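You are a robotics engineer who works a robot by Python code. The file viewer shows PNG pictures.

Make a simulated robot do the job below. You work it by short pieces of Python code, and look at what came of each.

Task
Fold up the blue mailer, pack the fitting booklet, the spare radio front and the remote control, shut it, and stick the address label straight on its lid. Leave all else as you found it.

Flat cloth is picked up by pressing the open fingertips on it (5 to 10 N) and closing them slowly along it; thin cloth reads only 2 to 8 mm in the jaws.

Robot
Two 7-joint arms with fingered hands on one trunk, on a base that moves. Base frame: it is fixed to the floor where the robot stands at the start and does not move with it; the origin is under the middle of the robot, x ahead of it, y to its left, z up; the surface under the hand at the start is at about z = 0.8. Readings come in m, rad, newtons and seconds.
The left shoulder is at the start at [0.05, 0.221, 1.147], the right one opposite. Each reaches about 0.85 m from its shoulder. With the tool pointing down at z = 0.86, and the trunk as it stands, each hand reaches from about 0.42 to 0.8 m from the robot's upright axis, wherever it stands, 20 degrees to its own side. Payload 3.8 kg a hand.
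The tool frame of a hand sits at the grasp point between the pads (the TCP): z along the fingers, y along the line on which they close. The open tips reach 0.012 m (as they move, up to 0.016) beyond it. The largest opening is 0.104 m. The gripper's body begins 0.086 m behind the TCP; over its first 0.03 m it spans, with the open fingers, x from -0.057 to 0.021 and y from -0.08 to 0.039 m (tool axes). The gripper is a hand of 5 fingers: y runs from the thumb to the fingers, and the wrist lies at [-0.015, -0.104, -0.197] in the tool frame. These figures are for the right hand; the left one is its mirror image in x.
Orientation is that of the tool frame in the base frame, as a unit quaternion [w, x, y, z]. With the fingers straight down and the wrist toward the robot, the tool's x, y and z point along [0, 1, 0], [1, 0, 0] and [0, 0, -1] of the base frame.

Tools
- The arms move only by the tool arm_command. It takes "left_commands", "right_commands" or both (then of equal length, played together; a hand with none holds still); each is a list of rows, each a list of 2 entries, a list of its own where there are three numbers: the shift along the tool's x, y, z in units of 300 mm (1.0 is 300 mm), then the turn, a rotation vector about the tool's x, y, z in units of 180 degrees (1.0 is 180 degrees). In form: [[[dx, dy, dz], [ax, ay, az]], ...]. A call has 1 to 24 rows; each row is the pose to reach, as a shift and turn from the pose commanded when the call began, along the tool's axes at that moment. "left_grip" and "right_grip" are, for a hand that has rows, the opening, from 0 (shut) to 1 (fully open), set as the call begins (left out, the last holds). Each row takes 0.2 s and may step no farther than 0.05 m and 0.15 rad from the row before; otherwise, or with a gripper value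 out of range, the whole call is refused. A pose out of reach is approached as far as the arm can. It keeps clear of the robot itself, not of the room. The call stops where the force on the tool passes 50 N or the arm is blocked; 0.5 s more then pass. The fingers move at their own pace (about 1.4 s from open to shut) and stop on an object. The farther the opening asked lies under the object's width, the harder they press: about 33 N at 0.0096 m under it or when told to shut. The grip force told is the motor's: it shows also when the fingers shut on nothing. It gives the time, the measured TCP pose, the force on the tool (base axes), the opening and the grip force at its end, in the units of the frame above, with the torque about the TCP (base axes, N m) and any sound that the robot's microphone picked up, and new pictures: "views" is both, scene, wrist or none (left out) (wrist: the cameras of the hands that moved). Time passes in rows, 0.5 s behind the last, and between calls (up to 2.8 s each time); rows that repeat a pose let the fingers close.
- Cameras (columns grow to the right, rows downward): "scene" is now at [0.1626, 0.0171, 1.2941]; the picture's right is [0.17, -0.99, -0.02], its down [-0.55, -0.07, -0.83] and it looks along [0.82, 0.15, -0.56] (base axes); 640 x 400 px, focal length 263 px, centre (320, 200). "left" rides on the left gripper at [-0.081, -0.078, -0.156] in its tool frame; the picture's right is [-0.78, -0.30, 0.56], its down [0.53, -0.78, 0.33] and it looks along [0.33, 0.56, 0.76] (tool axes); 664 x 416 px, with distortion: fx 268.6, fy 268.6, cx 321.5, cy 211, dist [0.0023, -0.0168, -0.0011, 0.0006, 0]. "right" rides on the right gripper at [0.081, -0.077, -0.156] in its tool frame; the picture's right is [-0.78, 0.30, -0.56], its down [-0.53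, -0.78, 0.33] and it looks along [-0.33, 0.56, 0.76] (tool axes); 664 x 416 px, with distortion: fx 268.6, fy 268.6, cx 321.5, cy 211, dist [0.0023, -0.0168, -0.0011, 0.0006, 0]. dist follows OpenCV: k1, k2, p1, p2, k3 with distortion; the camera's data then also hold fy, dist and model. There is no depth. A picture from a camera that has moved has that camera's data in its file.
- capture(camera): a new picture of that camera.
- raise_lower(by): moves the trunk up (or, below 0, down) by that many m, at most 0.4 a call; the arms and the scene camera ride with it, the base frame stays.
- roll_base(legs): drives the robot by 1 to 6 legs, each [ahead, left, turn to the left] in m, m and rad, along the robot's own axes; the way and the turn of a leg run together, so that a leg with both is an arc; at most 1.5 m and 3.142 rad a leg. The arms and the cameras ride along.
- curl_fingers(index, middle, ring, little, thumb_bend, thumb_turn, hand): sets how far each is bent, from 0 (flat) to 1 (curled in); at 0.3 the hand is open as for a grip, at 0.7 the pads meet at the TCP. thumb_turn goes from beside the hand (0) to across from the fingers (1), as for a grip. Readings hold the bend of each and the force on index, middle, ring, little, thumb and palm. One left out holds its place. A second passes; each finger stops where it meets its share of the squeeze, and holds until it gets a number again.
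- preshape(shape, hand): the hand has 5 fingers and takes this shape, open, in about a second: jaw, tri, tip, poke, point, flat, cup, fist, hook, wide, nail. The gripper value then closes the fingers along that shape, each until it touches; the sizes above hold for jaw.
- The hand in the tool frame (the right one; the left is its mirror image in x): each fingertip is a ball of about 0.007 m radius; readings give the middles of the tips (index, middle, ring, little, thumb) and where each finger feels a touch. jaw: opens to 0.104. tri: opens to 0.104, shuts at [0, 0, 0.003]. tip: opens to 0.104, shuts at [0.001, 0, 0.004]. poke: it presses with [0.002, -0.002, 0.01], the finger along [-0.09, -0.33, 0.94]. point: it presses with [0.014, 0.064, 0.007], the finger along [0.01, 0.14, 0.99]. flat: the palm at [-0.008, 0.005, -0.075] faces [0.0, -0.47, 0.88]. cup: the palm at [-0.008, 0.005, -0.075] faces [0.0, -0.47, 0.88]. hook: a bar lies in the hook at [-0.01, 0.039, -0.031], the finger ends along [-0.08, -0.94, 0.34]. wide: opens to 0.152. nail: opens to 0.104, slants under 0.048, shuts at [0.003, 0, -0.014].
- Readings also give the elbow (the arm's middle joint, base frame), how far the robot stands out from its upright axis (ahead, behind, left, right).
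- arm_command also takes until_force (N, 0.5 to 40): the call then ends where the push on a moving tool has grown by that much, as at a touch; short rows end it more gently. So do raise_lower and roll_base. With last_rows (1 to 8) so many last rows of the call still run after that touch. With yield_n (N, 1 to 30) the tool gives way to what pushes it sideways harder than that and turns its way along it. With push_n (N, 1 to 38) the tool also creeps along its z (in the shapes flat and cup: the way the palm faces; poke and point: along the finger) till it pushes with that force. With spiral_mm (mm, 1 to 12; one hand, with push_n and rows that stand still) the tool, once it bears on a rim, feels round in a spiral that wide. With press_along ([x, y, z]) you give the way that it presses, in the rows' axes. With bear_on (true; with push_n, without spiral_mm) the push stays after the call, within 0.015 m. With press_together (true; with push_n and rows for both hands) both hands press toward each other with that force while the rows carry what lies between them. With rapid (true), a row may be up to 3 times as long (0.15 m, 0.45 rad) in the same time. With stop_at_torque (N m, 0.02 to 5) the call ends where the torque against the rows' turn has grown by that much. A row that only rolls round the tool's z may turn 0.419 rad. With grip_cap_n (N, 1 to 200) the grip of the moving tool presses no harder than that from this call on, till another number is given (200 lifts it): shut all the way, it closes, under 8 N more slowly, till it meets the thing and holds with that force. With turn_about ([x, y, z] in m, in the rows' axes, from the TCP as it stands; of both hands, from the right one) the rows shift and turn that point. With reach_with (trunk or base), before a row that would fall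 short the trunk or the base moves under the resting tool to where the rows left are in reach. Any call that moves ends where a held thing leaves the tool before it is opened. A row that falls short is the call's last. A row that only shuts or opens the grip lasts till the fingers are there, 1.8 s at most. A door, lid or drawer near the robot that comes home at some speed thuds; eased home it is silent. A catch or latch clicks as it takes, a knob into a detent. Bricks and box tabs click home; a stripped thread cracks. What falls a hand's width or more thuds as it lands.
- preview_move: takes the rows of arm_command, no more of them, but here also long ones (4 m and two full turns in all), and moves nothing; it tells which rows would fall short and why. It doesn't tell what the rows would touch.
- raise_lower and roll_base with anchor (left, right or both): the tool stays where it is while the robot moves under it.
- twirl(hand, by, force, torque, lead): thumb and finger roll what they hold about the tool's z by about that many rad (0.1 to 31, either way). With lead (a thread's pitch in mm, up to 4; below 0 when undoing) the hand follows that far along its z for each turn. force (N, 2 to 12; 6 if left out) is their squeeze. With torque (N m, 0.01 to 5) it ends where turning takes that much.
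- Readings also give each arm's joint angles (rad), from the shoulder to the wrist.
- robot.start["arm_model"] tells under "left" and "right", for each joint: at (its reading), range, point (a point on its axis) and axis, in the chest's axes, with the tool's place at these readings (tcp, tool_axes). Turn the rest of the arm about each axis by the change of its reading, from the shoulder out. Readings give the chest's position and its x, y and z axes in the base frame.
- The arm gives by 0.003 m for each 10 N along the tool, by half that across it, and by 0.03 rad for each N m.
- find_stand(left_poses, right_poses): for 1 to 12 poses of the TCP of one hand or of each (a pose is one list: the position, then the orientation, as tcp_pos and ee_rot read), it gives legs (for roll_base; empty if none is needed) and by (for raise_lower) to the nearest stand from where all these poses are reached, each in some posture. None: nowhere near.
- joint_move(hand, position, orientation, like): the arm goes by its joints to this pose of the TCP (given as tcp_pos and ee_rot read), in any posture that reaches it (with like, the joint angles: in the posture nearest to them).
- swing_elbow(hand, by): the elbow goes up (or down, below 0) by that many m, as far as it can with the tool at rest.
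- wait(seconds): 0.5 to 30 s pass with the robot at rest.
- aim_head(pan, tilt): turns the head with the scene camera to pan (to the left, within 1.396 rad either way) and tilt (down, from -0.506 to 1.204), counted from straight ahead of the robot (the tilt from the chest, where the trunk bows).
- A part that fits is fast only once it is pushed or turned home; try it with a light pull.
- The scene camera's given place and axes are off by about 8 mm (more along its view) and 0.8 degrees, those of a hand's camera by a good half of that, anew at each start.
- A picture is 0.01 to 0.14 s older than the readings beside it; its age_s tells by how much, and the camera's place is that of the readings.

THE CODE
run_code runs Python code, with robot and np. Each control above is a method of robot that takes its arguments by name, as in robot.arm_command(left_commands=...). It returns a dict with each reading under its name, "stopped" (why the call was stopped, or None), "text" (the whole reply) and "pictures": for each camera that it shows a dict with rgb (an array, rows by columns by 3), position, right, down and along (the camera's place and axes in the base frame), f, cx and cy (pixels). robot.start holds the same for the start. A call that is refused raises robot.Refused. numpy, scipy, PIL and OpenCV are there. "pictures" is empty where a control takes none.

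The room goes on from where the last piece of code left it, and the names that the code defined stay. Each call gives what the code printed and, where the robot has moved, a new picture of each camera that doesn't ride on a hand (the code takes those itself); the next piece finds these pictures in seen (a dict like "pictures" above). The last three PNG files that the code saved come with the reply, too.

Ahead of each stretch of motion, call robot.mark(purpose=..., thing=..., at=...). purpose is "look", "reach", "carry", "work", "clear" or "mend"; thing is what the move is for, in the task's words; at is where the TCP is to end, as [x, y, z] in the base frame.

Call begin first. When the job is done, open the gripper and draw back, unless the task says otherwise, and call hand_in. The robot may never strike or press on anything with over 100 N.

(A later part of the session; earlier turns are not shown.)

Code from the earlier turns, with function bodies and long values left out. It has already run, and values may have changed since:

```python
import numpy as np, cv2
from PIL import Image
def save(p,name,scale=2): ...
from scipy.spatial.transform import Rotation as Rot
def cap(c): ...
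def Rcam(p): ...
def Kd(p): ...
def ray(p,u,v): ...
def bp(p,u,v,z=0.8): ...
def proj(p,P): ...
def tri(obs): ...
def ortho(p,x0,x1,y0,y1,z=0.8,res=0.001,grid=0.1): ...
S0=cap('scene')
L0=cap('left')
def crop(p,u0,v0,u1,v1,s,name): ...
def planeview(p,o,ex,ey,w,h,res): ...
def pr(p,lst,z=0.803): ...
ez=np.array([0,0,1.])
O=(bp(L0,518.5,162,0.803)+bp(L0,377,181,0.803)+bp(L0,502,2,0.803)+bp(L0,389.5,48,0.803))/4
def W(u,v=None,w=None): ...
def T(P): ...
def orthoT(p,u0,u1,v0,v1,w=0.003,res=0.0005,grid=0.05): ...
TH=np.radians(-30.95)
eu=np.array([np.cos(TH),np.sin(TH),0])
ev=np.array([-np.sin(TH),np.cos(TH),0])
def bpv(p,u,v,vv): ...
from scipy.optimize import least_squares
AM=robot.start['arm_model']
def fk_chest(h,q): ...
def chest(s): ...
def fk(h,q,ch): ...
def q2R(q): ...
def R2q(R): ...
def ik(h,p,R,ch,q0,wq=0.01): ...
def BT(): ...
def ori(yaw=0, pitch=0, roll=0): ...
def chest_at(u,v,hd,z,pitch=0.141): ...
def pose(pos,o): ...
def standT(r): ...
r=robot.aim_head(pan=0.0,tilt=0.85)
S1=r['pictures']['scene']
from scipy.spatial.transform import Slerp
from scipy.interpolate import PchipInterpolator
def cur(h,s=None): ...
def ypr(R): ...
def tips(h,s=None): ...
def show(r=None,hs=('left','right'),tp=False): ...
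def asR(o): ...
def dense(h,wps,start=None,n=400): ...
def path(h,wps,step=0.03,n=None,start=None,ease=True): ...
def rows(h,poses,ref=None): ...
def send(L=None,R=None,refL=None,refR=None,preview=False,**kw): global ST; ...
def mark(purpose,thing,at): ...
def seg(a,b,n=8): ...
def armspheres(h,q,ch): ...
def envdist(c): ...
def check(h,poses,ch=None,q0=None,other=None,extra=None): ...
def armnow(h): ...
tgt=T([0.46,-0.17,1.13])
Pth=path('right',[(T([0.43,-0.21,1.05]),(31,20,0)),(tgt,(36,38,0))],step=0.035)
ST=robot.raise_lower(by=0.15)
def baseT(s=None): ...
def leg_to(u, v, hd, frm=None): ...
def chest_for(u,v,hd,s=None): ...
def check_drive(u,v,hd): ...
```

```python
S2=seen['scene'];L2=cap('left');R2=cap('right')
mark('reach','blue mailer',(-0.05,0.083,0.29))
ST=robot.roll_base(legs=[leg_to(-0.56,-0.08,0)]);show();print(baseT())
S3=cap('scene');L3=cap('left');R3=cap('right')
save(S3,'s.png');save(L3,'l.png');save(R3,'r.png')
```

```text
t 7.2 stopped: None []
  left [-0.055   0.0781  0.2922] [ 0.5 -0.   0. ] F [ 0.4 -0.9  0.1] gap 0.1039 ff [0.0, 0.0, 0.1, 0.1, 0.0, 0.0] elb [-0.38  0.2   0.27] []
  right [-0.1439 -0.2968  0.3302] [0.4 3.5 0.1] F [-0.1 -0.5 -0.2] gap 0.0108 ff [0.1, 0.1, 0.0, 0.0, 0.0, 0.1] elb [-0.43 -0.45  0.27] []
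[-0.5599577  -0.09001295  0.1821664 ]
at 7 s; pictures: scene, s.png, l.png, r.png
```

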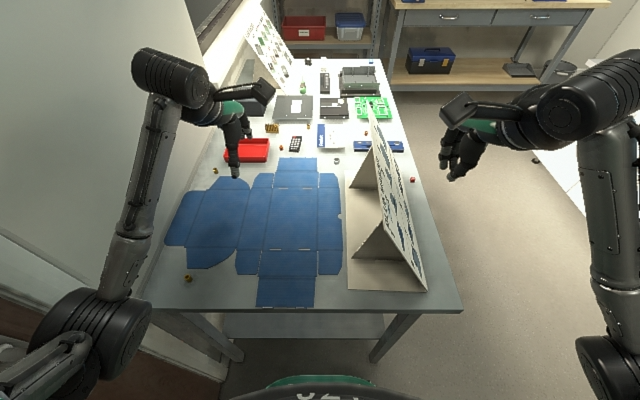

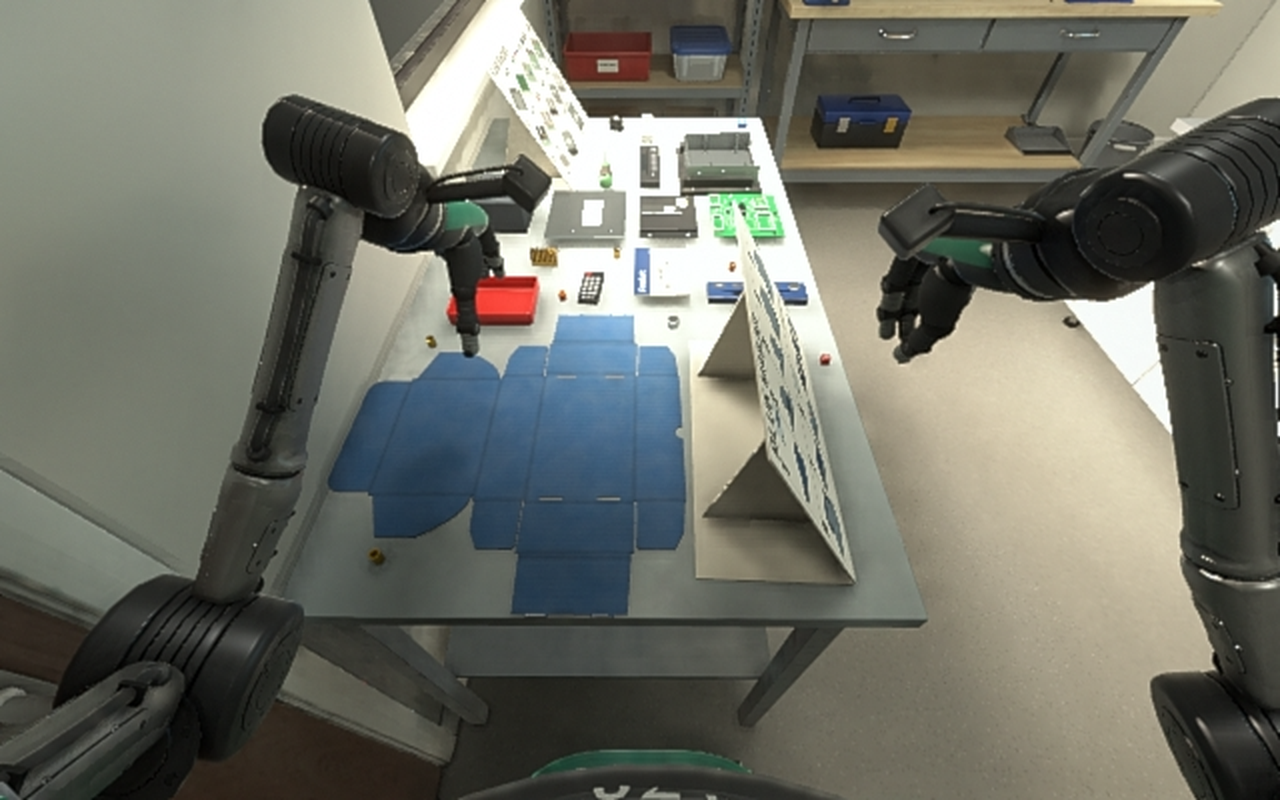

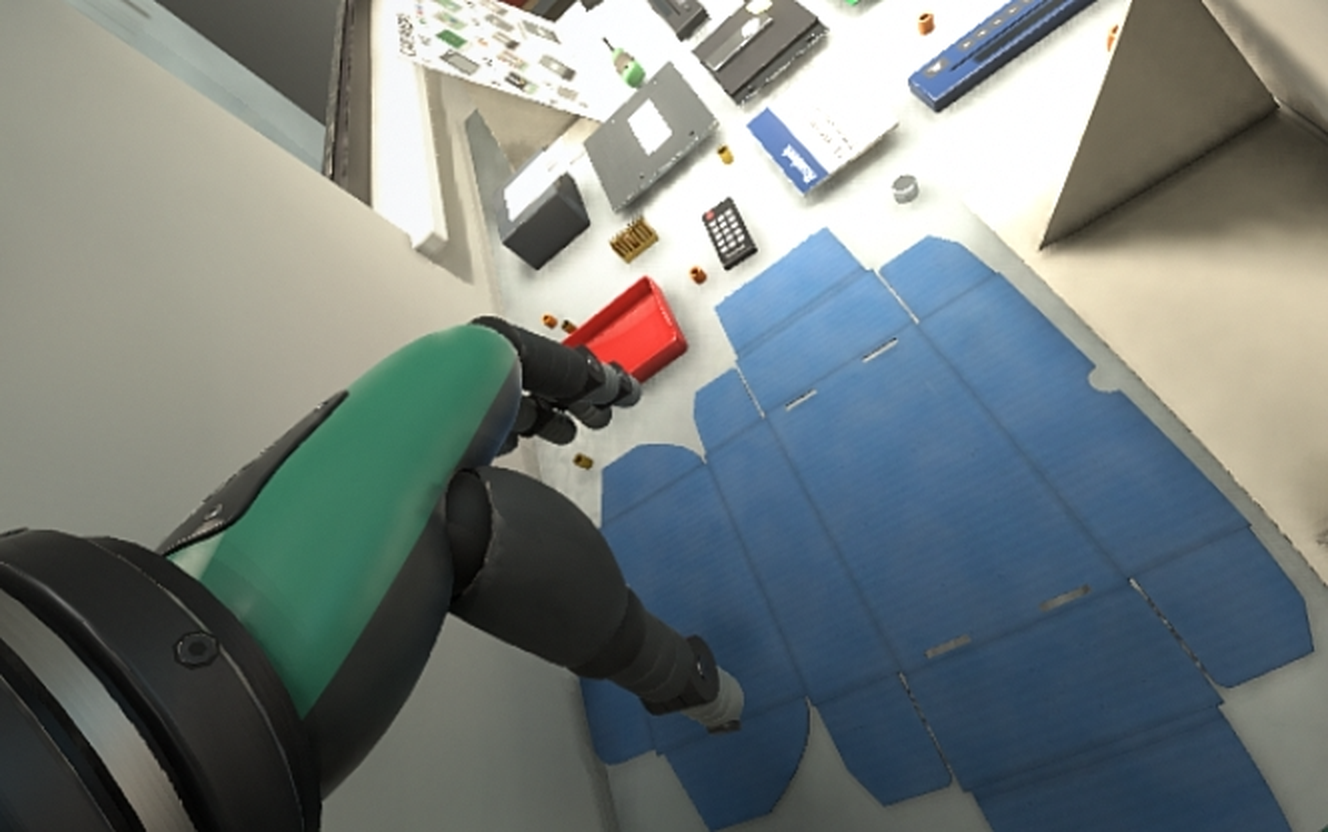

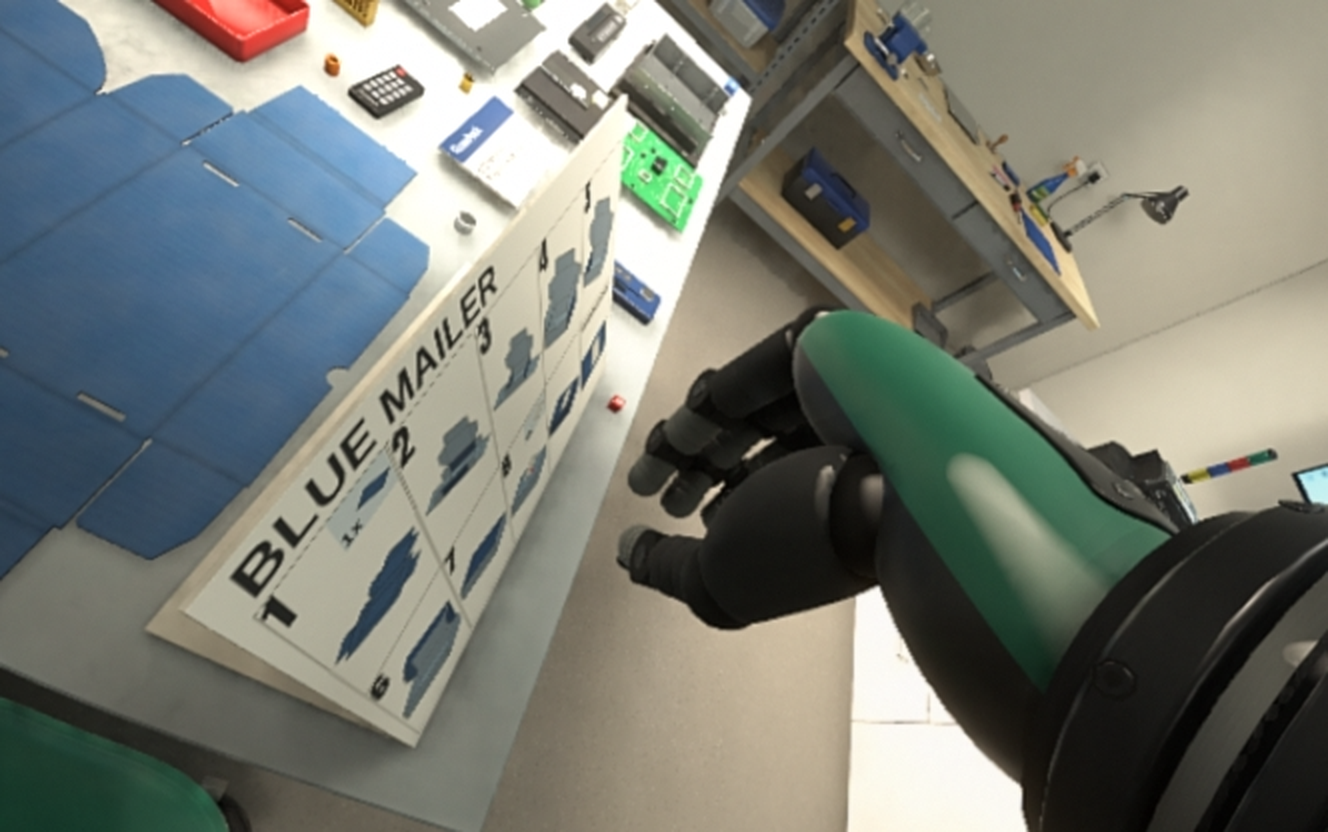

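```python
Image.fromarray(orthoT(L3,-0.3,0.3,-0.25,0.4,w=0.002)).save('o1.png')
Image.fromarray(orthoT(S3,-0.3,0.3,-0.25,0.4,w=0.002)).save('o2.png')
Image.fromarray(orthoT(L2,-0.3,0.3,-0.25,0.4,w=0.002)).save('o3.png')
```

```text
at 7 s; pictures: o1.png, o2.png, o3.png
```

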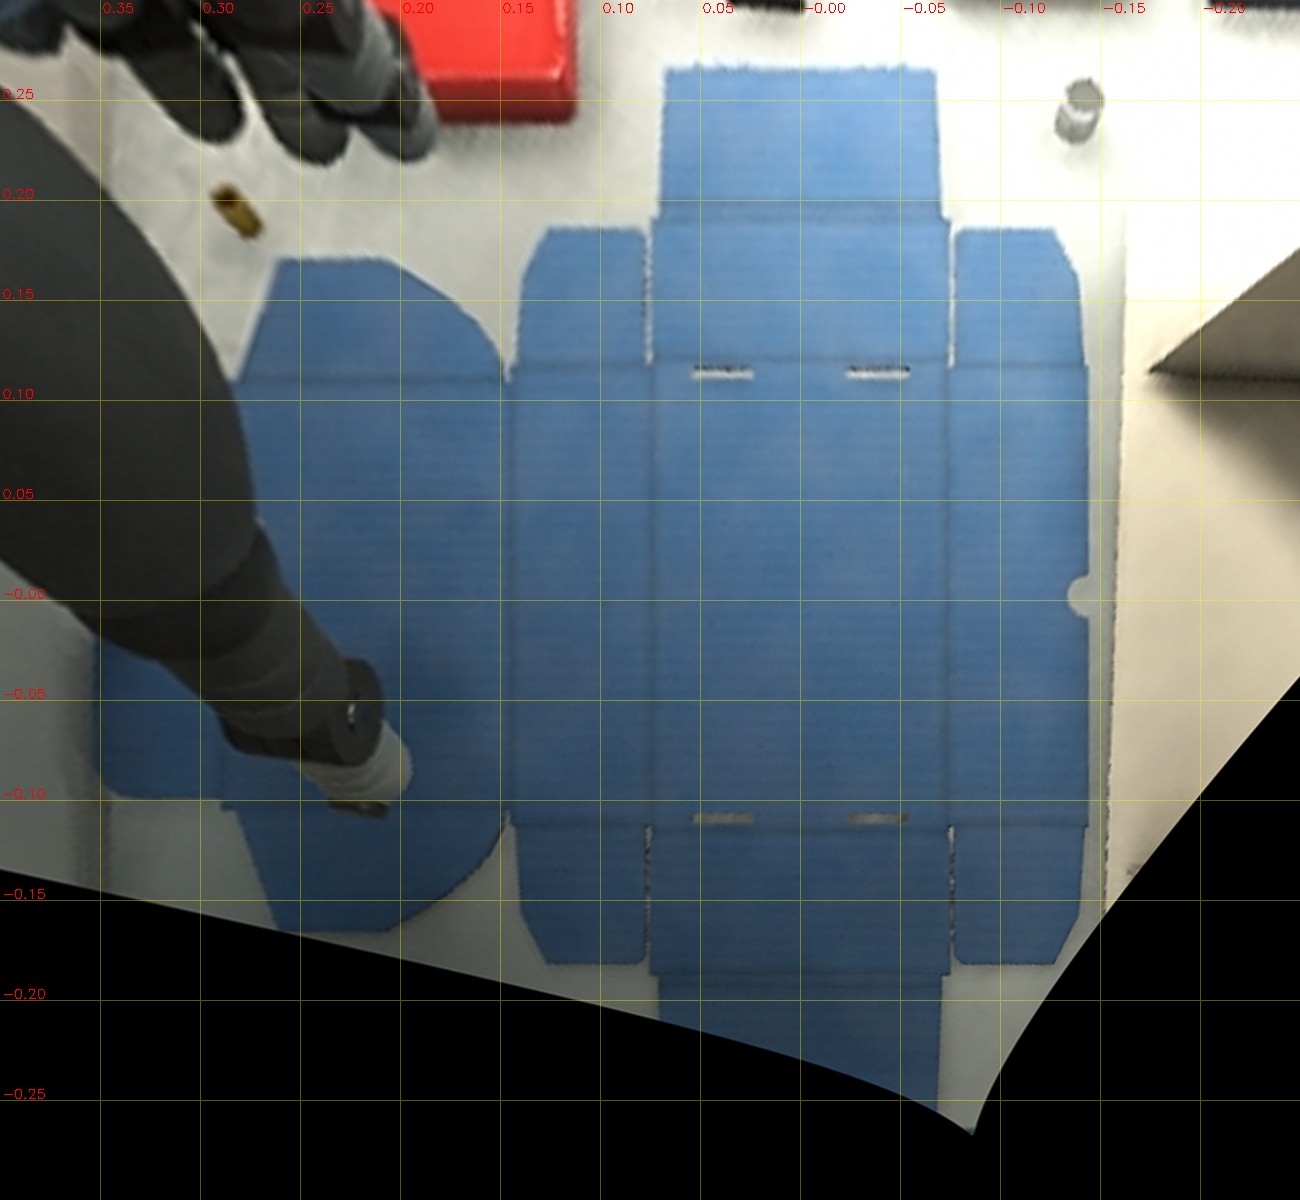

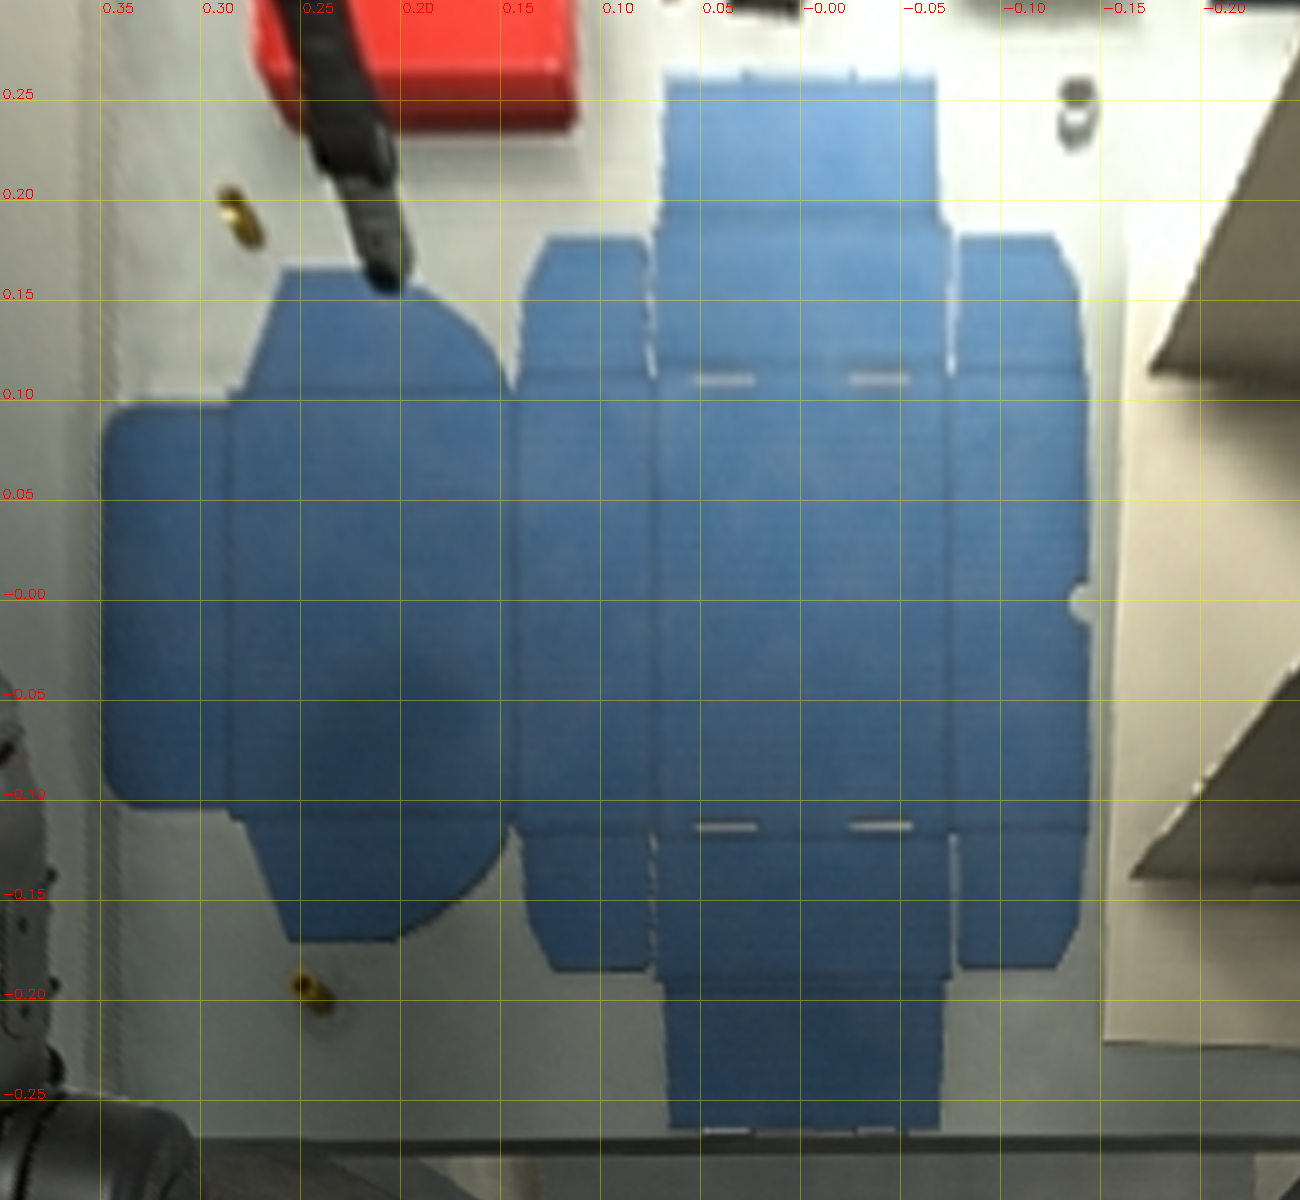

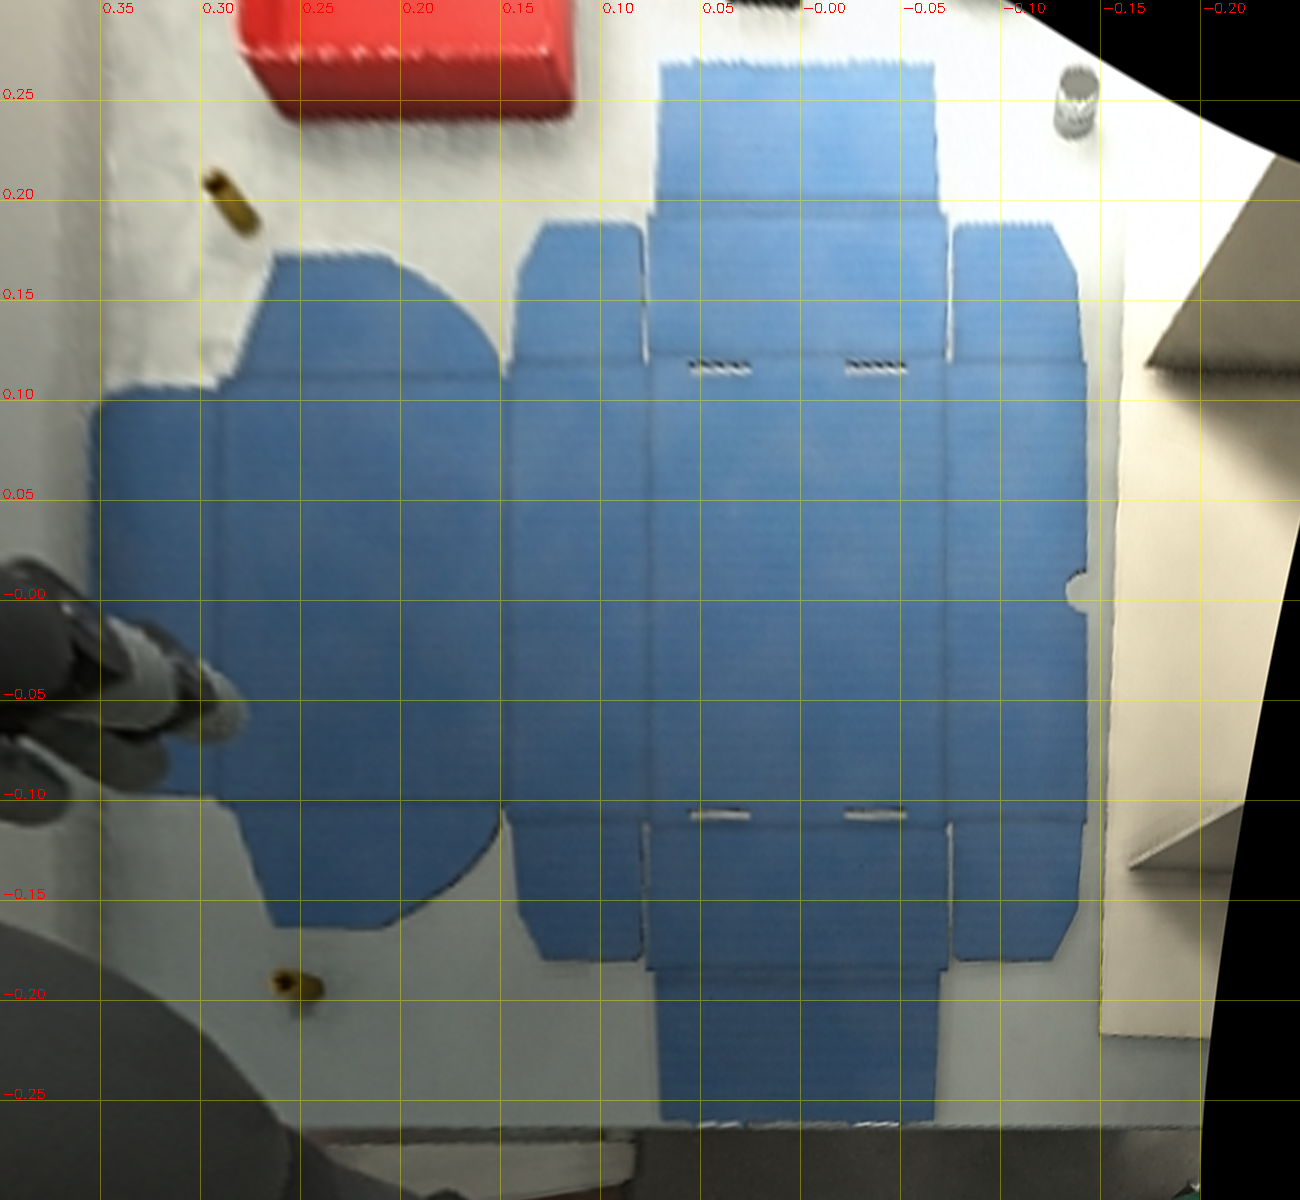

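```python
def px2T(c,r): return (0.3-r*0.0005,0.4-c*0.0005)
F0=[px2T(*a) for a in [(720,815),(875,815),(720,368),(875,368),(542,960),(645,962),(952,962),(1055,960),(1075,592),(505,812),(645,825),(950,825),(645,355),(950,355),(505,372),(275,255),(545,222),(645,220),(948,220),(1052,222),(660,63),(933,63),(275,926),(660,1120),(935,1120),(225,385),(222,800)]]
def patch(p,u,v,hw,res=0.0005,w=0.002):
    a=np.arange(-hw,hw+1e-9,res);U,V=np.meshgrid(u+a,v+a,indexing='ij')
    Q=O+U.ravel()[:,None]*eu+V.ravel()[:,None]*ev+w*ez
    uv=proj(p,Q).astype(np.float32);H,Wd=p['rgb'].shape[:2]
    if uv.min()<1 or uv[:,0].max()>Wd-2 or uv[:,1].max()>H-2: return None
    g=p['rgb'][...,0].astype(np.float32)
    im=cv2.remap(g,uv[:,0].reshape(U.shape),uv[:,1].reshape(U.shape),cv2.INTER_CUBIC)
    return cv2.GaussianBlur(im,(0,0),2)
views={'S0':(S0,'scene'),'S1':(S1,'scene'),'S2':(S2,'scene'),'S3':(S3,'scene'),'L0':(L0,'left'),'L2':(L2,'left'),'L3':(L3,'left'),'R2':(R2,'right'),'R3':(R3,'right')}
OBS=[]
def match(n,p,c,thr=0.88):
    out=[]
    for i,(u,v) in enumerate(F0):
        t=patch(L2,u,v,0.019);s=patch(p,u,v,0.031)
        if t is None or s is None: continue
        m=cv2.matchTemplate(s,t,cv2.TM_CCOEFF_NORMED);a,b=np.unravel_index(m.argmax(),m.shape)
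        if m.max()<thr or min(a,b)==0 or max(a,b)==m.shape[0]-1: continue
        uv=proj(p,W(u+(a-24)*0.0005,v+(b-24)*0.0005,0.002))[0];out.append((n,i,uv))
    return out
for n,(p,c) in views.items():
    o=match(n,p,c);OBS+=o;print(n,len(o),end='; ')
def corr(p,d):
    q=dict(p);R=Rcam(p);q['position']=np.array(p['position'])+R@d[:3];R=R@Rot.from_rotvec(d[3:]).as_matrix()
    q['right'],q['down'],q['along']=R.T;return q
def solve():
    def f(x):
        D={'scene':x[:6],'left':x[6:12],'right':x[12:18]};w0=x[18];Fp=x[19:].reshape(-1,2);res=[]
        for n,(p,c) in views.items():
            ob=[o for o in OBS if o[0]==n]
            if not ob: continue
            Q=np.array([W(Fp[o[1],0],Fp[o[1],1],w0) for o in ob])
            res.append(((proj(corr(p,D[c]),Q)-np.array([o[2] for o in ob]))/0.5).ravel())
        res+= [x[:3]/0.005,x[3:6]/0.008,x[6:9]/0.003,x[9:12]/0.005,x[12:15]/0.003,x[15:18]/0.005,[(w0-0.002)/0.005]]
        return np.concatenate(res)
    r=least_squares(f,np.r_[np.zeros(18),0.002,np.array(F0).ravel()],loss='soft_l1');return r
r=solve();x=r.x;CAL={'scene':x[:6],'left':x[6:12],'right':x[12:18]}
print();print({k:v.round(4) for k,v in CAL.items()},x[18],np.std(r.fun)*0.5)
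Fp=x[19:].reshape(-1,2);print(Fp.round(4).tolist())
```

```text
S0 19; S1 17; S2 17; S3 23; L0 13; L2 27; L3 19; R2 10; R3 14; 
{'scene': array([-0.0052, -0.002 , -0.0036, -0.0018, -0.    ,  0.0028]), 'left': array([-0.0026,  0.0009,  0.0011, -0.0047, -0.0006,  0.0019]), 'right': array([-0.0055,  0.0049, -0.0014, -0.001 , -0.0014,  0.0011])} -0.0020880651330504383 0.31708396424005797
[[-0.11, 0.0442], [-0.1101, -0.0344], [0.1152, 0.0441], [0.1154, -0.0337], [-0.1831, 0.1328], [-0.1842, 0.081], [-0.1839, -0.0731], [-0.1826, -0.1248], [0.002, -0.1345], [-0.1087, 0.1518], [-0.1153, 0.0814], [-0.1144, -0.0718], [0.1215, 0.0816], [0.1212, -0.0716], [0.1125, 0.1517], [0.1709, 0.2676], [0.1877, 0.1318], [0.1892, 0.0817], [0.1893, -0.0706], [0.1881, -0.1226], [0.268, 0.0745], [0.2679, -0.0629], [-0.166, 0.2668], [-0.263, 0.0741], [-0.2632, -0.0645], [0.1053, 0.2921], [-0.1025, 0.2953]]
at 7 s; pictures: none, as the robot has not moved
```

```python
cap0=cap
def cap(c): return corr(cap0(c),CAL[c])
mark('reach','blue mailer',(0.0,-0.125,0.2))
ST=robot.preshape(shape='nail',hand='left');show(tp=True);print(ST['left_fingertips'])
for z,(uu,dz) in enumerate([(0.0,0),(-0.02,0)]):
    ch=chest_at(-0.56+0.007,-0.09,0,1.152)
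    for pr_ in (30,40):
        qR=check('right',[(np.array([-0.065,0.025,0.008]),ori(0,pr_,0))],ch=ch,q0=[0.3,0.1,-0.7,1.9,-0.3,-0.8,0.6])
        oth=armspheres('right',qR,ch)
        check('left',[(np.array([uu,-0.125,0.008]),ori(-90,-15,0)),(np.array([uu,-0.06,0.07]),ori(-90,-15,0)),(np.array([uu,-0.02,0.06]),ori(-90,-15,0))],ch=ch,q0=[1.3,-0.3,-0.35,0.5,0.45,-1.44,-1.13],other=oth)
```

```text
t 8.1 stopped: None []
  left [-0.0536  0.081   0.2906] [ 0.5 -0.1  0.1] F [-0.1  0.  -0.1] gap 0.0984 ff [0.0, 0.0, 0.0, 0.1, 0.0, 0.0] elb [-0.38  0.2   0.27] []
   tips [[0.0047, 0.0802, 0.289], [-0.0569, 0.0906, 0.3366], [-0.0602, 0.1065, 0.3424], [-0.0626, 0.1176, 0.3479], [-0.1126, 0.0807, 0.2883]] bend [0.31, 0.92, 0.94, 0.93, 0.3, 0.97]
  right [-0.1425 -0.2951  0.3306] [ 0.6  3.3 -0. ] F [ 0.7  0.3 -0.9] gap 0.0108 ff [0.1, 0.0, 0.0, 0.1, 0.0, 0.1] elb [-0.43 -0.45  0.27] []
   tips [[-0.1301, -0.2885, 0.3273], [-0.1303, -0.3062, 0.3272], [-0.1296, -0.3219, 0.3309], [-0.128, -0.3378, 0.3435], [-0.1552, -0.2956, 0.3274]] bend [0.67, 0.66, 0.66, 0.66, 0.66, 1.0]
[[-0.0014, 0.0583, 0.0015], [0.0096, -0.0033, -0.046], [0.0256, -0.0064, -0.0518], [0.0367, -0.0087, -0.0572], [0.0002, -0.059, 0.0024]]
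right ikerr 0.000 {'table': (0.052, 'cuff', 0)} q [ 0.28 -0.16 -0.89  1.64 -0.93 -1.11  1.  ]
left ikerr 0.000 {'table': (0.058, 'knuckle', 0), 'other': (-0.032, 'elbow', 0)} q [ 0.95 -0.04 -0.26  1.22  0.56 -1.87 -1.15]
right ikerr 0.000 {'table': (0.019, 'wrist', 0)} q [ 0.3  -0.08 -0.98  1.6  -1.12 -1.07  1.23]
left ikerr 0.000 {'table': (0.058, 'knuckle', 0), 'other': (-0.026, 'elbow', 0)} q [ 0.95 -0.04 -0.26  1.22  0.56 -1.87 -1.15]
right ikerr 0.000 {'table': (0.052, 'cuff', 0)} q [ 0.28 -0.16 -0.89  1.64 -0.93 -1.11  1.  ]
left ikerr 0.000 {'table': (0.058, 'knuckle', 0), 'other': (-0.034, 'elbow', 0)} q [ 0.88 -0.03 -0.27  1.34  0.57 -1.91 -1.11]
right ikerr 0.000 {'table': (0.019, 'wrist', 0)} q [ 0.3  -0.08 -0.98  1.6  -1.12 -1.07  1.23]
left ikerr 0.000 {'table': (0.058, 'knuckle', 0), 'other': (-0.03, 'elbow', 0)} q [ 0.88 -0.03 -0.27  1.34  0.57 -1.91 -1.11]
at 8 s; pictures: scene
```

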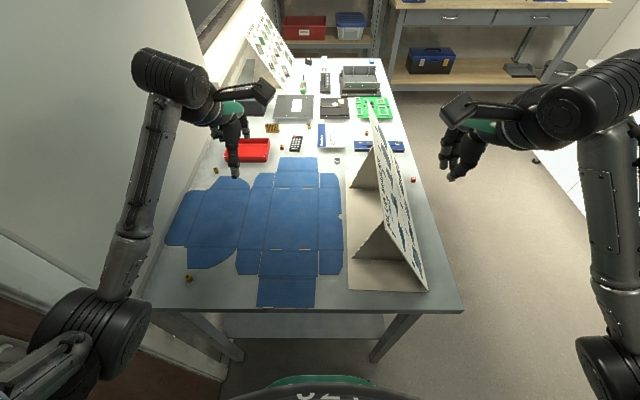

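```python
def chest_m(u,v,hd,dz):
    a=np.radians(hd);x=0.0073-0.235*dz
    return chest_at(u+x*np.cos(a),v+x*np.sin(a),hd,1.1525+dz,0.141-0.81*dz)
def family(h,p,R,ch,n=9):
    # postures over the elbow's swing
    lo,hi=np.array(AM[h]['range']).T;out=[]
    for j3 in np.linspace(-1.6,0.4,n):
        q=np.array([0.7,0.2,j3,1.4,0,-1.2,0.3])
        def f(q):
            a,B,_,_=fk(h,q,ch)
            return np.r_[(a-W(p))*10,Rot.from_matrix(B@(BT()@R).T).as_rotvec()*2,0.1*(q[2]-j3)]
        r=least_squares(f,q,bounds=(lo+0.03,hi-0.03),xtol=1e-4,ftol=1e-5)
        if np.linalg.norm(r.fun[:6])<0.02: out.append(r.x)
    return out
def gap(A,B): return min((round(float(np.linalg.norm(a[0]-b[0])-a[1]-b[1]),3),a[2],b[2]) for a in A for b in B)
for dz in (0.0,0.06):
    ch=chest_m(-0.56,-0.09,0,dz)
    qR=ik('right',W(-0.065,0.02,0.008),BT()@ori(5,35,0),ch,[0.3,0.1,-0.7,1.9,-0.3,-0.8,0.6])[0];oth=armspheres('right',qR,ch)
    for p in [(0.0,-0.125,0.008),(0.0,-0.02,0.06)]:
        for q in family('left',p,ori(-90,-15,0),ch):
            print(dz,p,q.round(2),T(fk('left',q,ch)[2][3]).round(2),gap(armspheres('left',q,ch),oth))
```

```text
0.0 (0.0, -0.125, 0.008) [ 1.5   0.13 -1.6   0.94  1.72 -1.13 -0.84] [-0.23  0.14  0.28] (0.076, 'cam', 'knuckle')
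0.0 (0.0, -0.125, 0.008) [ 1.37  0.12 -1.35  0.94  1.48 -1.24 -0.84] [-0.23  0.14  0.26] (0.073, 'elbow', 'cam')
0.0 (0.0, -0.125, 0.008) [ 1.25  0.08 -1.1   0.94  1.24 -1.36 -0.86] [-0.24  0.13  0.23] (0.045, 'elbow', 'cam')
0.0 (0.0, -0.125, 0.008) [ 1.14  0.   -0.85  0.94  1.   -1.46 -0.91] [-0.26  0.11  0.21] (0.021, 'elbow', 'cam')
0.0 (0.0, -0.125, 0.008) [ 1.05 -0.1  -0.6   0.94  0.74 -1.56 -0.99] [-0.27  0.09  0.19] (0.006, 'elbow', 'cam')
0.0 (0.0, -0.125, 0.008) [ 0.99 -0.23 -0.35  0.94  0.47 -1.63 -1.1 ] [-0.28  0.06  0.18] (-0.009, 'elbow', 'wrist')
0.0 (0.0, -0.125, 0.008) [ 0.95 -0.36 -0.1   0.94  0.19 -1.67 -1.21] [-0.3   0.03  0.18] (-0.027, 'elbow', 'wrist')
0.0 (0.0, -0.125, 0.008) [ 0.95 -0.37 -0.08  0.94  0.17 -1.67 -1.22] [-0.3   0.02  0.18] (-0.028, 'elbow', 'wrist')
0.0 (0.0, -0.125, 0.008) [ 0.95 -0.37 -0.08  0.94  0.17 -1.67 -1.22] [-0.3   0.02  0.18] (-0.028, 'elbow', 'wrist')
0.0 (0.0, -0.02, 0.06) [ 1.6   0.46 -1.6   1.22  1.8  -1.2  -0.88] [-0.24  0.23  0.32] (0.073, 'palm', 'knuckle')
0.0 (0.0, -0.02, 0.06) [ 1.45  0.45 -1.35  1.22  1.6  -1.33 -0.86] [-0.25  0.23  0.28] (0.073, 'palm', 'knuckle')
0.0 (0.0, -0.02, 0.06) [ 1.3   0.4  -1.1   1.22  1.4  -1.45 -0.87] [-0.25  0.22  0.25] (0.073, 'palm', 'knuckle')
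0.0 (0.0, -0.02, 0.06) [ 1.16  0.31 -0.85  1.22  1.19 -1.59 -0.91] [-0.26  0.2   0.22] (0.072, 'elbow', 'cam')
0.0 (0.0, -0.02, 0.06) [ 1.05  0.19 -0.6   1.22  0.95 -1.72 -0.98] [-0.27  0.17  0.19] (0.034, 'elbow', 'cam')
0.0 (0.0, -0.02, 0.06) [ 0.97  0.03 -0.35  1.22  0.67 -1.84 -1.09] [-0.28  0.13  0.17] (0.002, 'elbow', 'cam')
0.0 (0.0, -0.02, 0.06) [ 0.92 -0.16 -0.1   1.22  0.36 -1.92 -1.25] [-0.29  0.08  0.16] (-0.006, 'elbow', 'cam')
0.0 (0.0, -0.02, 0.06) [ 0.93 -0.35  0.15  1.22  0.03 -1.95 -1.43] [-0.3   0.04  0.17] (-0.023, 'elbow', 'wrist')
0.0 (0.0, -0.02, 0.06) [ 0.93 -0.37  0.18  1.22 -0.01 -1.95 -1.45] [-0.3   0.03  0.18] (-0.025, 'elbow', 'wrist')
0.06 (0.0, -0.125, 0.008) [ 1.35 -0.02 -1.6   0.62  1.74 -1.08 -1.03] [-0.25  0.1   0.32] (0.076, 'cam', 'knuckle')
0.06 (0.0, -0.125, 0.008) [ 1.26 -0.02 -1.35  0.62  1.48 -1.16 -1.03] [-0.26  0.09  0.3 ] (0.076, 'cam', 'knuckle')
0.06 (0.0, -0.125, 0.008) [ 1.18 -0.05 -1.1   0.62  1.24 -1.23 -1.05] [-0.26  0.09  0.29] (0.073, 'elbow', 'wrist')
0.06 (0.0, -0.125, 0.008) [ 1.11 -0.1  -0.85  0.62  0.99 -1.3  -1.08] [-0.27  0.08  0.27] (0.058, 'elbow', 'wrist')
0.06 (0.0, -0.125, 0.008) [ 1.05 -0.17 -0.6   0.62  0.74 -1.36 -1.13] [-0.28  0.07  0.26] (0.045, 'elbow', 'wrist')
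0.06 (0.0, -0.125, 0.008) [ 1.01 -0.25 -0.35  0.62  0.49 -1.41 -1.2 ] [-0.29  0.05  0.26] (0.034, 'elbow', 'wrist')
0.06 (0.0, -0.125, 0.008) [ 0.99 -0.33 -0.1   0.62  0.24 -1.44 -1.27] [-0.29  0.03  0.26] (0.028, 'elbow', 'wrist')
0.06 (0.0, -0.125, 0.008) [ 0.99 -0.37  0.02  0.62  0.13 -1.44 -1.31] [-0.3   0.03  0.26] (0.028, 'elbow', 'wrist')
0.06 (0.0, -0.125, 0.008) [ 0.99 -0.37  0.02  0.62  0.13 -1.44 -1.31] [-0.3   0.03  0.26] (0.028, 'elbow', 'wrist')
0.06 (0.0, -0.02, 0.06) [ 1.44  0.37 -1.6   1.05  1.77 -1.14 -0.99] [-0.25  0.21  0.35] (0.073, 'palm', 'knuckle')
0.06 (0.0, -0.02, 0.06) [ 1.31  0.36 -1.35  1.05  1.56 -1.25 -0.98] [-0.26  0.21  0.32] (0.073, 'palm', 'knuckle')
0.06 (0.0, -0.02, 0.06) [ 1.18  0.32 -1.1   1.05  1.34 -1.37 -0.99] [-0.27  0.2   0.29] (0.073, 'palm', 'knuckle')
0.06 (0.0, -0.02, 0.06) [ 1.06  0.24 -0.85  1.05  1.13 -1.48 -1.03] [-0.28  0.18  0.26] (0.073, 'palm', 'knuckle')
0.06 (0.0, -0.02, 0.06) [ 0.97  0.14 -0.6   1.05  0.89 -1.59 -1.1 ] [-0.29  0.15  0.24] (0.073, 'palm', 'knuckle')
0.06 (0.0, -0.02, 0.06) [ 0.9   0.   -0.35  1.05  0.63 -1.68 -1.2 ] [-0.3   0.12  0.23] (0.056, 'elbow', 'cam')
0.06 (0.0, -0.02, 0.06) [ 0.86 -0.15 -0.1   1.05  0.35 -1.75 -1.32] [-0.31  0.08  0.22] (0.036, 'elbow', 'wrist')
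0.06 (0.0, -0.02, 0.06) [ 0.87 -0.3   0.15  1.05  0.06 -1.77 -1.46] [-0.31  0.05  0.23] (0.018, 'elbow', 'wrist')
0.06 (0.0, -0.02, 0.06) [ 0.88 -0.37  0.27  1.04 -0.07 -1.77 -1.52] [-0.31  0.03  0.24] (0.016, 'elbow', 'wrist')
at 8 s; pictures: none, as the robot has not moved
```

```python
def check2(PL,PR,ch=None,extra=None,qL=None,qR=None):
    ch=ch or chest(ST);qL=np.array(ST['left_joint angles'] if qL is None else qL);qR=np.array(ST['right_joint angles'] if qR is None else qR)
    a=check('left',PL,ch,qL,extra=extra);b=check('right',PR,ch,qR,extra=extra)
    g=[]
    for i in range(max(len(PL),len(PR))):
        pl=PL[min(i,len(PL)-1)];pr_=PR[min(i,len(PR)-1)]
        qL=ik('left',W(pl[0]),BT()@pl[1],ch,qL)[0];qR=ik('right',W(pr_[0]),BT()@pr_[1],ch,qR)[0]
        g.append(gap(armspheres('left',qL,ch),armspheres('right',qR,ch))+(i,))
    print('arms gap',min(g));return a,b
PR=path('right',[((-0.12,-0.17,0.315),(5,15,0)),((-0.10,-0.06,0.23),(5,28,0)),((-0.075,0.01,0.13),(5,35,0))],n=11)
PL=path('left',[((0.02,0.08,0.28),(-30,-5,0)),((0.02,0.0,0.24),(-70,-10,0))],n=11)
check2(PL,PR);send(L=PL,R=PR,preview=True);
```

```text
left ikerr 0.000 {'handle': (0.041, 'elbow', 0)} q [ 0.97  0.11 -0.41  1.07  0.79 -1.64 -0.83]
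right ikerr 0.000 {} q [ 0.36  0.1  -1.09  1.58 -0.81 -1.07  1.29]
arms gap (0.061, 'elbow', 'cam', 8)
every row is in reach
left fingertips at the last pose, as now bent (base frame): [[0.699, -0.068, 1.029], [0.719, -0.018, 1.087], [0.735, -0.019, 1.095], [0.747, -0.02, 1.099], [0.722, 0.045, 1.049]]
right fingertips at the last pose, as now bent (base frame): [[0.65, 0.046, 0.934], [0.643, 0.03, 0.934], [0.634, 0.017, 0.938], [0.622, 0.005, 0.949], [0.629, 0.049, 0.921]]
at 8 s; pictures: scene
```

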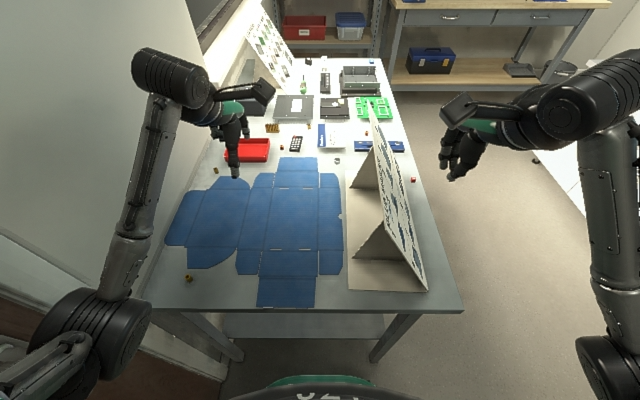

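```python
mark('reach','blue mailer',(-0.075,0.01,0.04))
send(L=PL,R=PR,left_grip=0.40);show()
L4=cap0('left');R4=cap0('right')
ST=robot.raise_lower(by=-0.09);show(tp=True);print(ST['left_fingertips'],ST['chest position'])
L5=cap0('left');R5=cap0('right')
save(L5,'l.png');save(R5,'r.png')
```

```text
t 11.4 stopped: None []
  left [ 1.850e-02 -2.000e-04  2.406e-01] [-70.  -10.   -0.3] F [-0.2  0.6 -0.5] gap 0.042 ff [0.0, 0.0, 0.0, 0.0, 0.0, 0.0] elb [-0.29  0.17  0.36] []
  right [-0.0746  0.0104  0.1305] [ 4.9 35.1  0.2] F [-0.4 -0.3  0.2] gap 0.0108 ff [0.0, 0.0, 0.0, 0.0, 0.1, 0.0] elb [-0.44 -0.31  0.23] []
t 13.1 stopped: None []
  left [ 0.0192 -0.0002  0.1525] [-70.   -9.9  -0.1] F [ 0.7  0.1 -0.5] gap 0.042 ff [0.0, 0.1, 0.0, 0.1, 0.0, 0.1] elb [-0.28  0.18  0.26] []
   tips [[0.0289, -0.0294, 0.1612], [0.0292, -0.0009, 0.1998], [0.0438, 0.006, 0.2079], [0.0541, 0.0099, 0.2153], [0.01, 0.0239, 0.1724]] bend [0.64, 0.93, 0.95, 0.96, 0.41, 1.0]
  right [-0.0731  0.011   0.0403] [ 5.1 35.1  0.1] F [ 0.8 -0.5 -0.5] gap 0.0108 ff [0.1, 0.0, 0.0, 0.2, 0.0, 0.0] elb [-0.51 -0.25  0.12] []
   tips [[-0.0613, 0.0185, 0.0441], [-0.06, 0.0009, 0.0438], [-0.0602, -0.0149, 0.0472], [-0.0641, -0.0312, 0.0585], [-0.082, 0.0099, 0.0309]] bend [0.67, 0.66, 0.66, 0.66, 0.66, 1.0]
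[[-0.0009, 0.0288, -0.0139], [0.009, -0.0041, -0.0473], [0.0251, -0.0069, -0.0551], [0.0361, -0.0084, -0.0624], [-0.0005, -0.0288, -0.0152]] [0.1624, 0.2164, 1.2138]
at 13 s; pictures: scene, l.png, r.png
```

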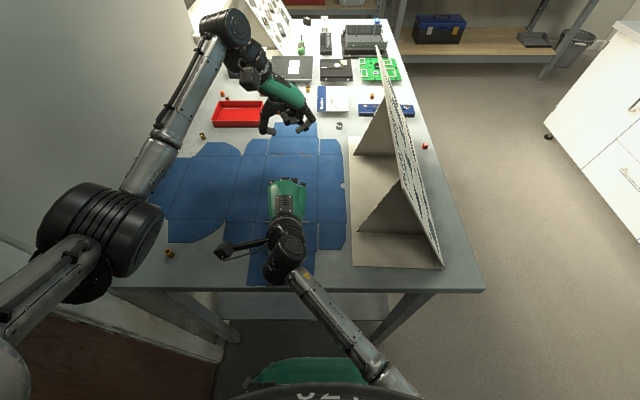

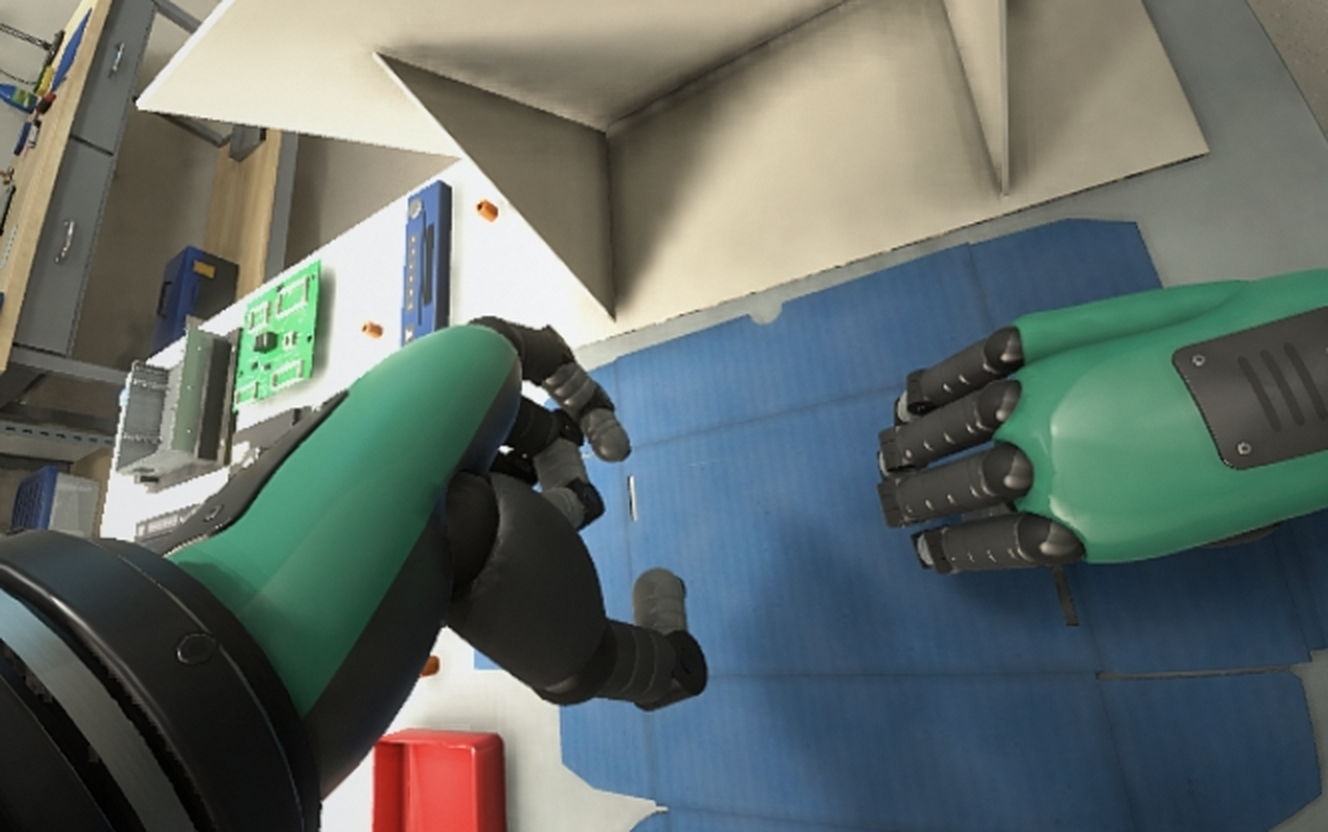

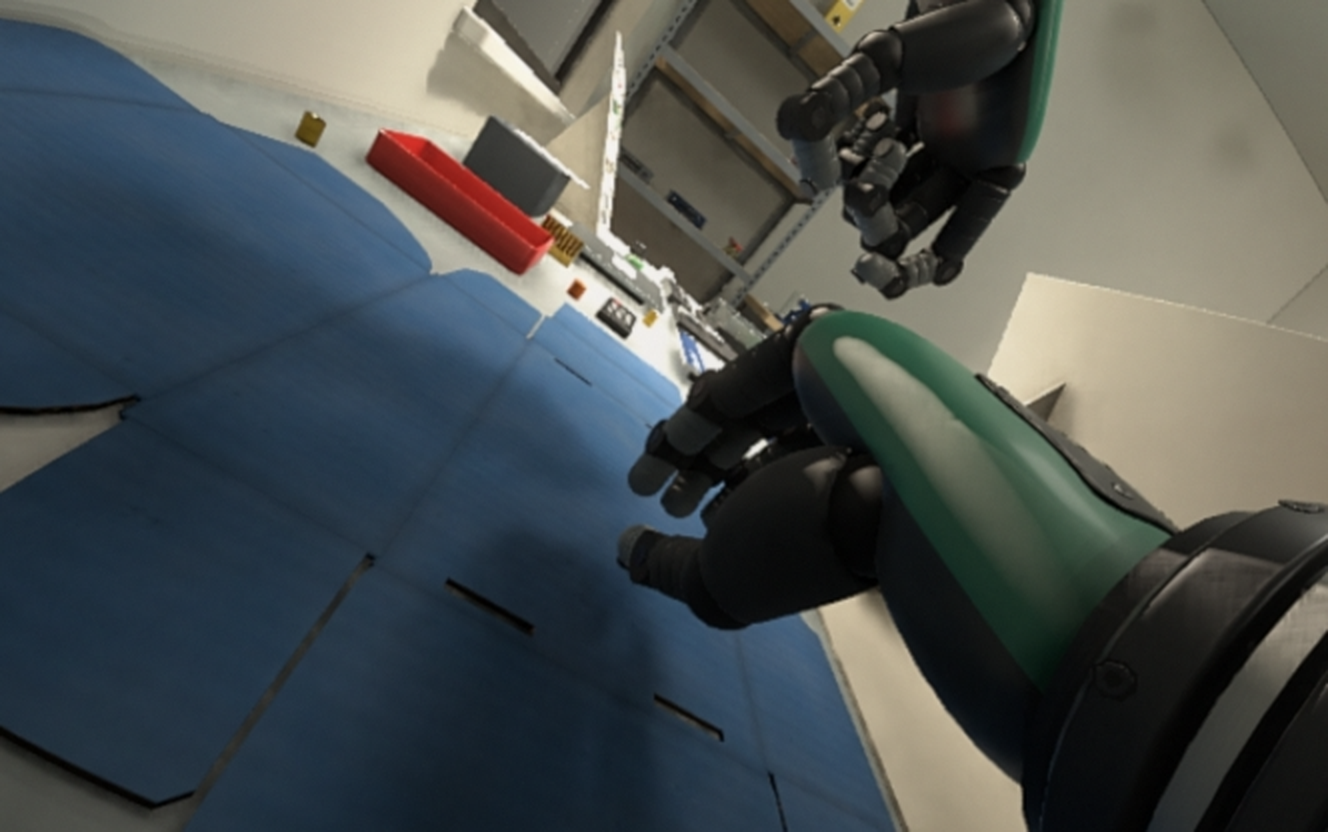

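```python
for n,p,c in [('L4',L4,'left'),('L5',L5,'left'),('R4',R4,'right'),('R5',R5,'right'),('S5',seen['scene'],'scene')]:
    views[n]=(p,c);o=match(n,p,c,0.9);OBS+=o;print(n,len(o))
r=solve();x=r.x;CAL={'scene':x[:6],'left':x[6:12],'right':x[12:18]}
print({k:v.round(4) for k,v in CAL.items()},x[18],np.std(r.fun)*0.5)
Fp=x[19:].reshape(-1,2);print(Fp.round(4).tolist())
def zoom(p,center,hw=0.05,name='z.png',px=900,marks=(),up=(0,0,1),gam=0.6):
    # undistorted upright view centred on a table-frame point
    c=W(center);o=np.array(p['position']);a=c-o;D=np.linalg.norm(a);a/=D
    rt=np.cross(a,BT()@np.array(up,float));rt/=np.linalg.norm(rt);dn=np.cross(a,rt)
    g=np.linspace(-hw,hw,px);A,B=np.meshgrid(g,g)
    uv=proj(p,c+A.ravel()[:,None]*rt+B.ravel()[:,None]*dn).astype(np.float32)
    im=cv2.remap(p['rgb'],uv[:,0].reshape(A.shape),uv[:,1].reshape(A.shape),cv2.INTER_CUBIC)
    im=(255*(im/255.)**gam).astype(np.uint8)
    def to(m):
        d=W(m)-o;k=D/(d@a);return (int((d@rt*k+hw)/2/hw*px),int((d@dn*k+hw)/2/hw*px)),k
    for m in marks:
        m=np.array(m)
        if m.ndim==1:
            xy,k=to(m);cv2.circle(im,xy,int(0.007*k/2/hw*px),(255,255,0),1)
        else:
            for i in range(len(m)-1): cv2.line(im,to(m[i])[0],to(m[i+1])[0],(255,60,60),1)
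    if name: Image.fromarray(im).save(name)
    return im
tp=tips('left')
zoom(corr(R5,CAL['right']),(tp[0]+tp[4])/2,0.06,'z1.png',marks=[tp[0],tp[4]])
zoom(corr(L5,CAL['left']),(tp[0]+tp[4])/2,0.06,'z2.png',marks=[tp[0],tp[4]]);
```

```text
L4 7
L5 5
R4 0
R5 2
S5 14
{'scene': array([-0.0049, -0.0061, -0.0042, -0.0029,  0.0029,  0.0056]), 'left': array([-0.0027, -0.0021,  0.0005, -0.0017,  0.0008,  0.0044]), 'right': array([-0.003 ,  0.0032, -0.0012, -0.004 , -0.0007,  0.0051])} 0.0006473702475414051 0.3912269328842414
[[-0.1072, 0.0426], [-0.1076, -0.0359], [0.1177, 0.0414], [0.1174, -0.0366], [-0.1794, 0.132], [-0.1806, 0.0801], [-0.1814, -0.0739], [-0.1804, -0.1255], [0.0041, -0.1361], [-0.1055, 0.1498], [-0.1123, 0.0796], [-0.1121, -0.0731], [0.1239, 0.0786], [0.1235, -0.0741], [0.1158, 0.149], [0.174, 0.2647], [0.1911, 0.1293], [0.1916, 0.0788], [0.1913, -0.0733], [0.19, -0.1253], [0.2705, 0.0711], [0.2696, -0.066], [-0.1625, 0.265], [-0.2593, 0.0733], [-0.2604, -0.065], [0.1091, 0.2893], [-0.0989, 0.2927]]
at 13 s; pictures: z1.png, z2.png
```

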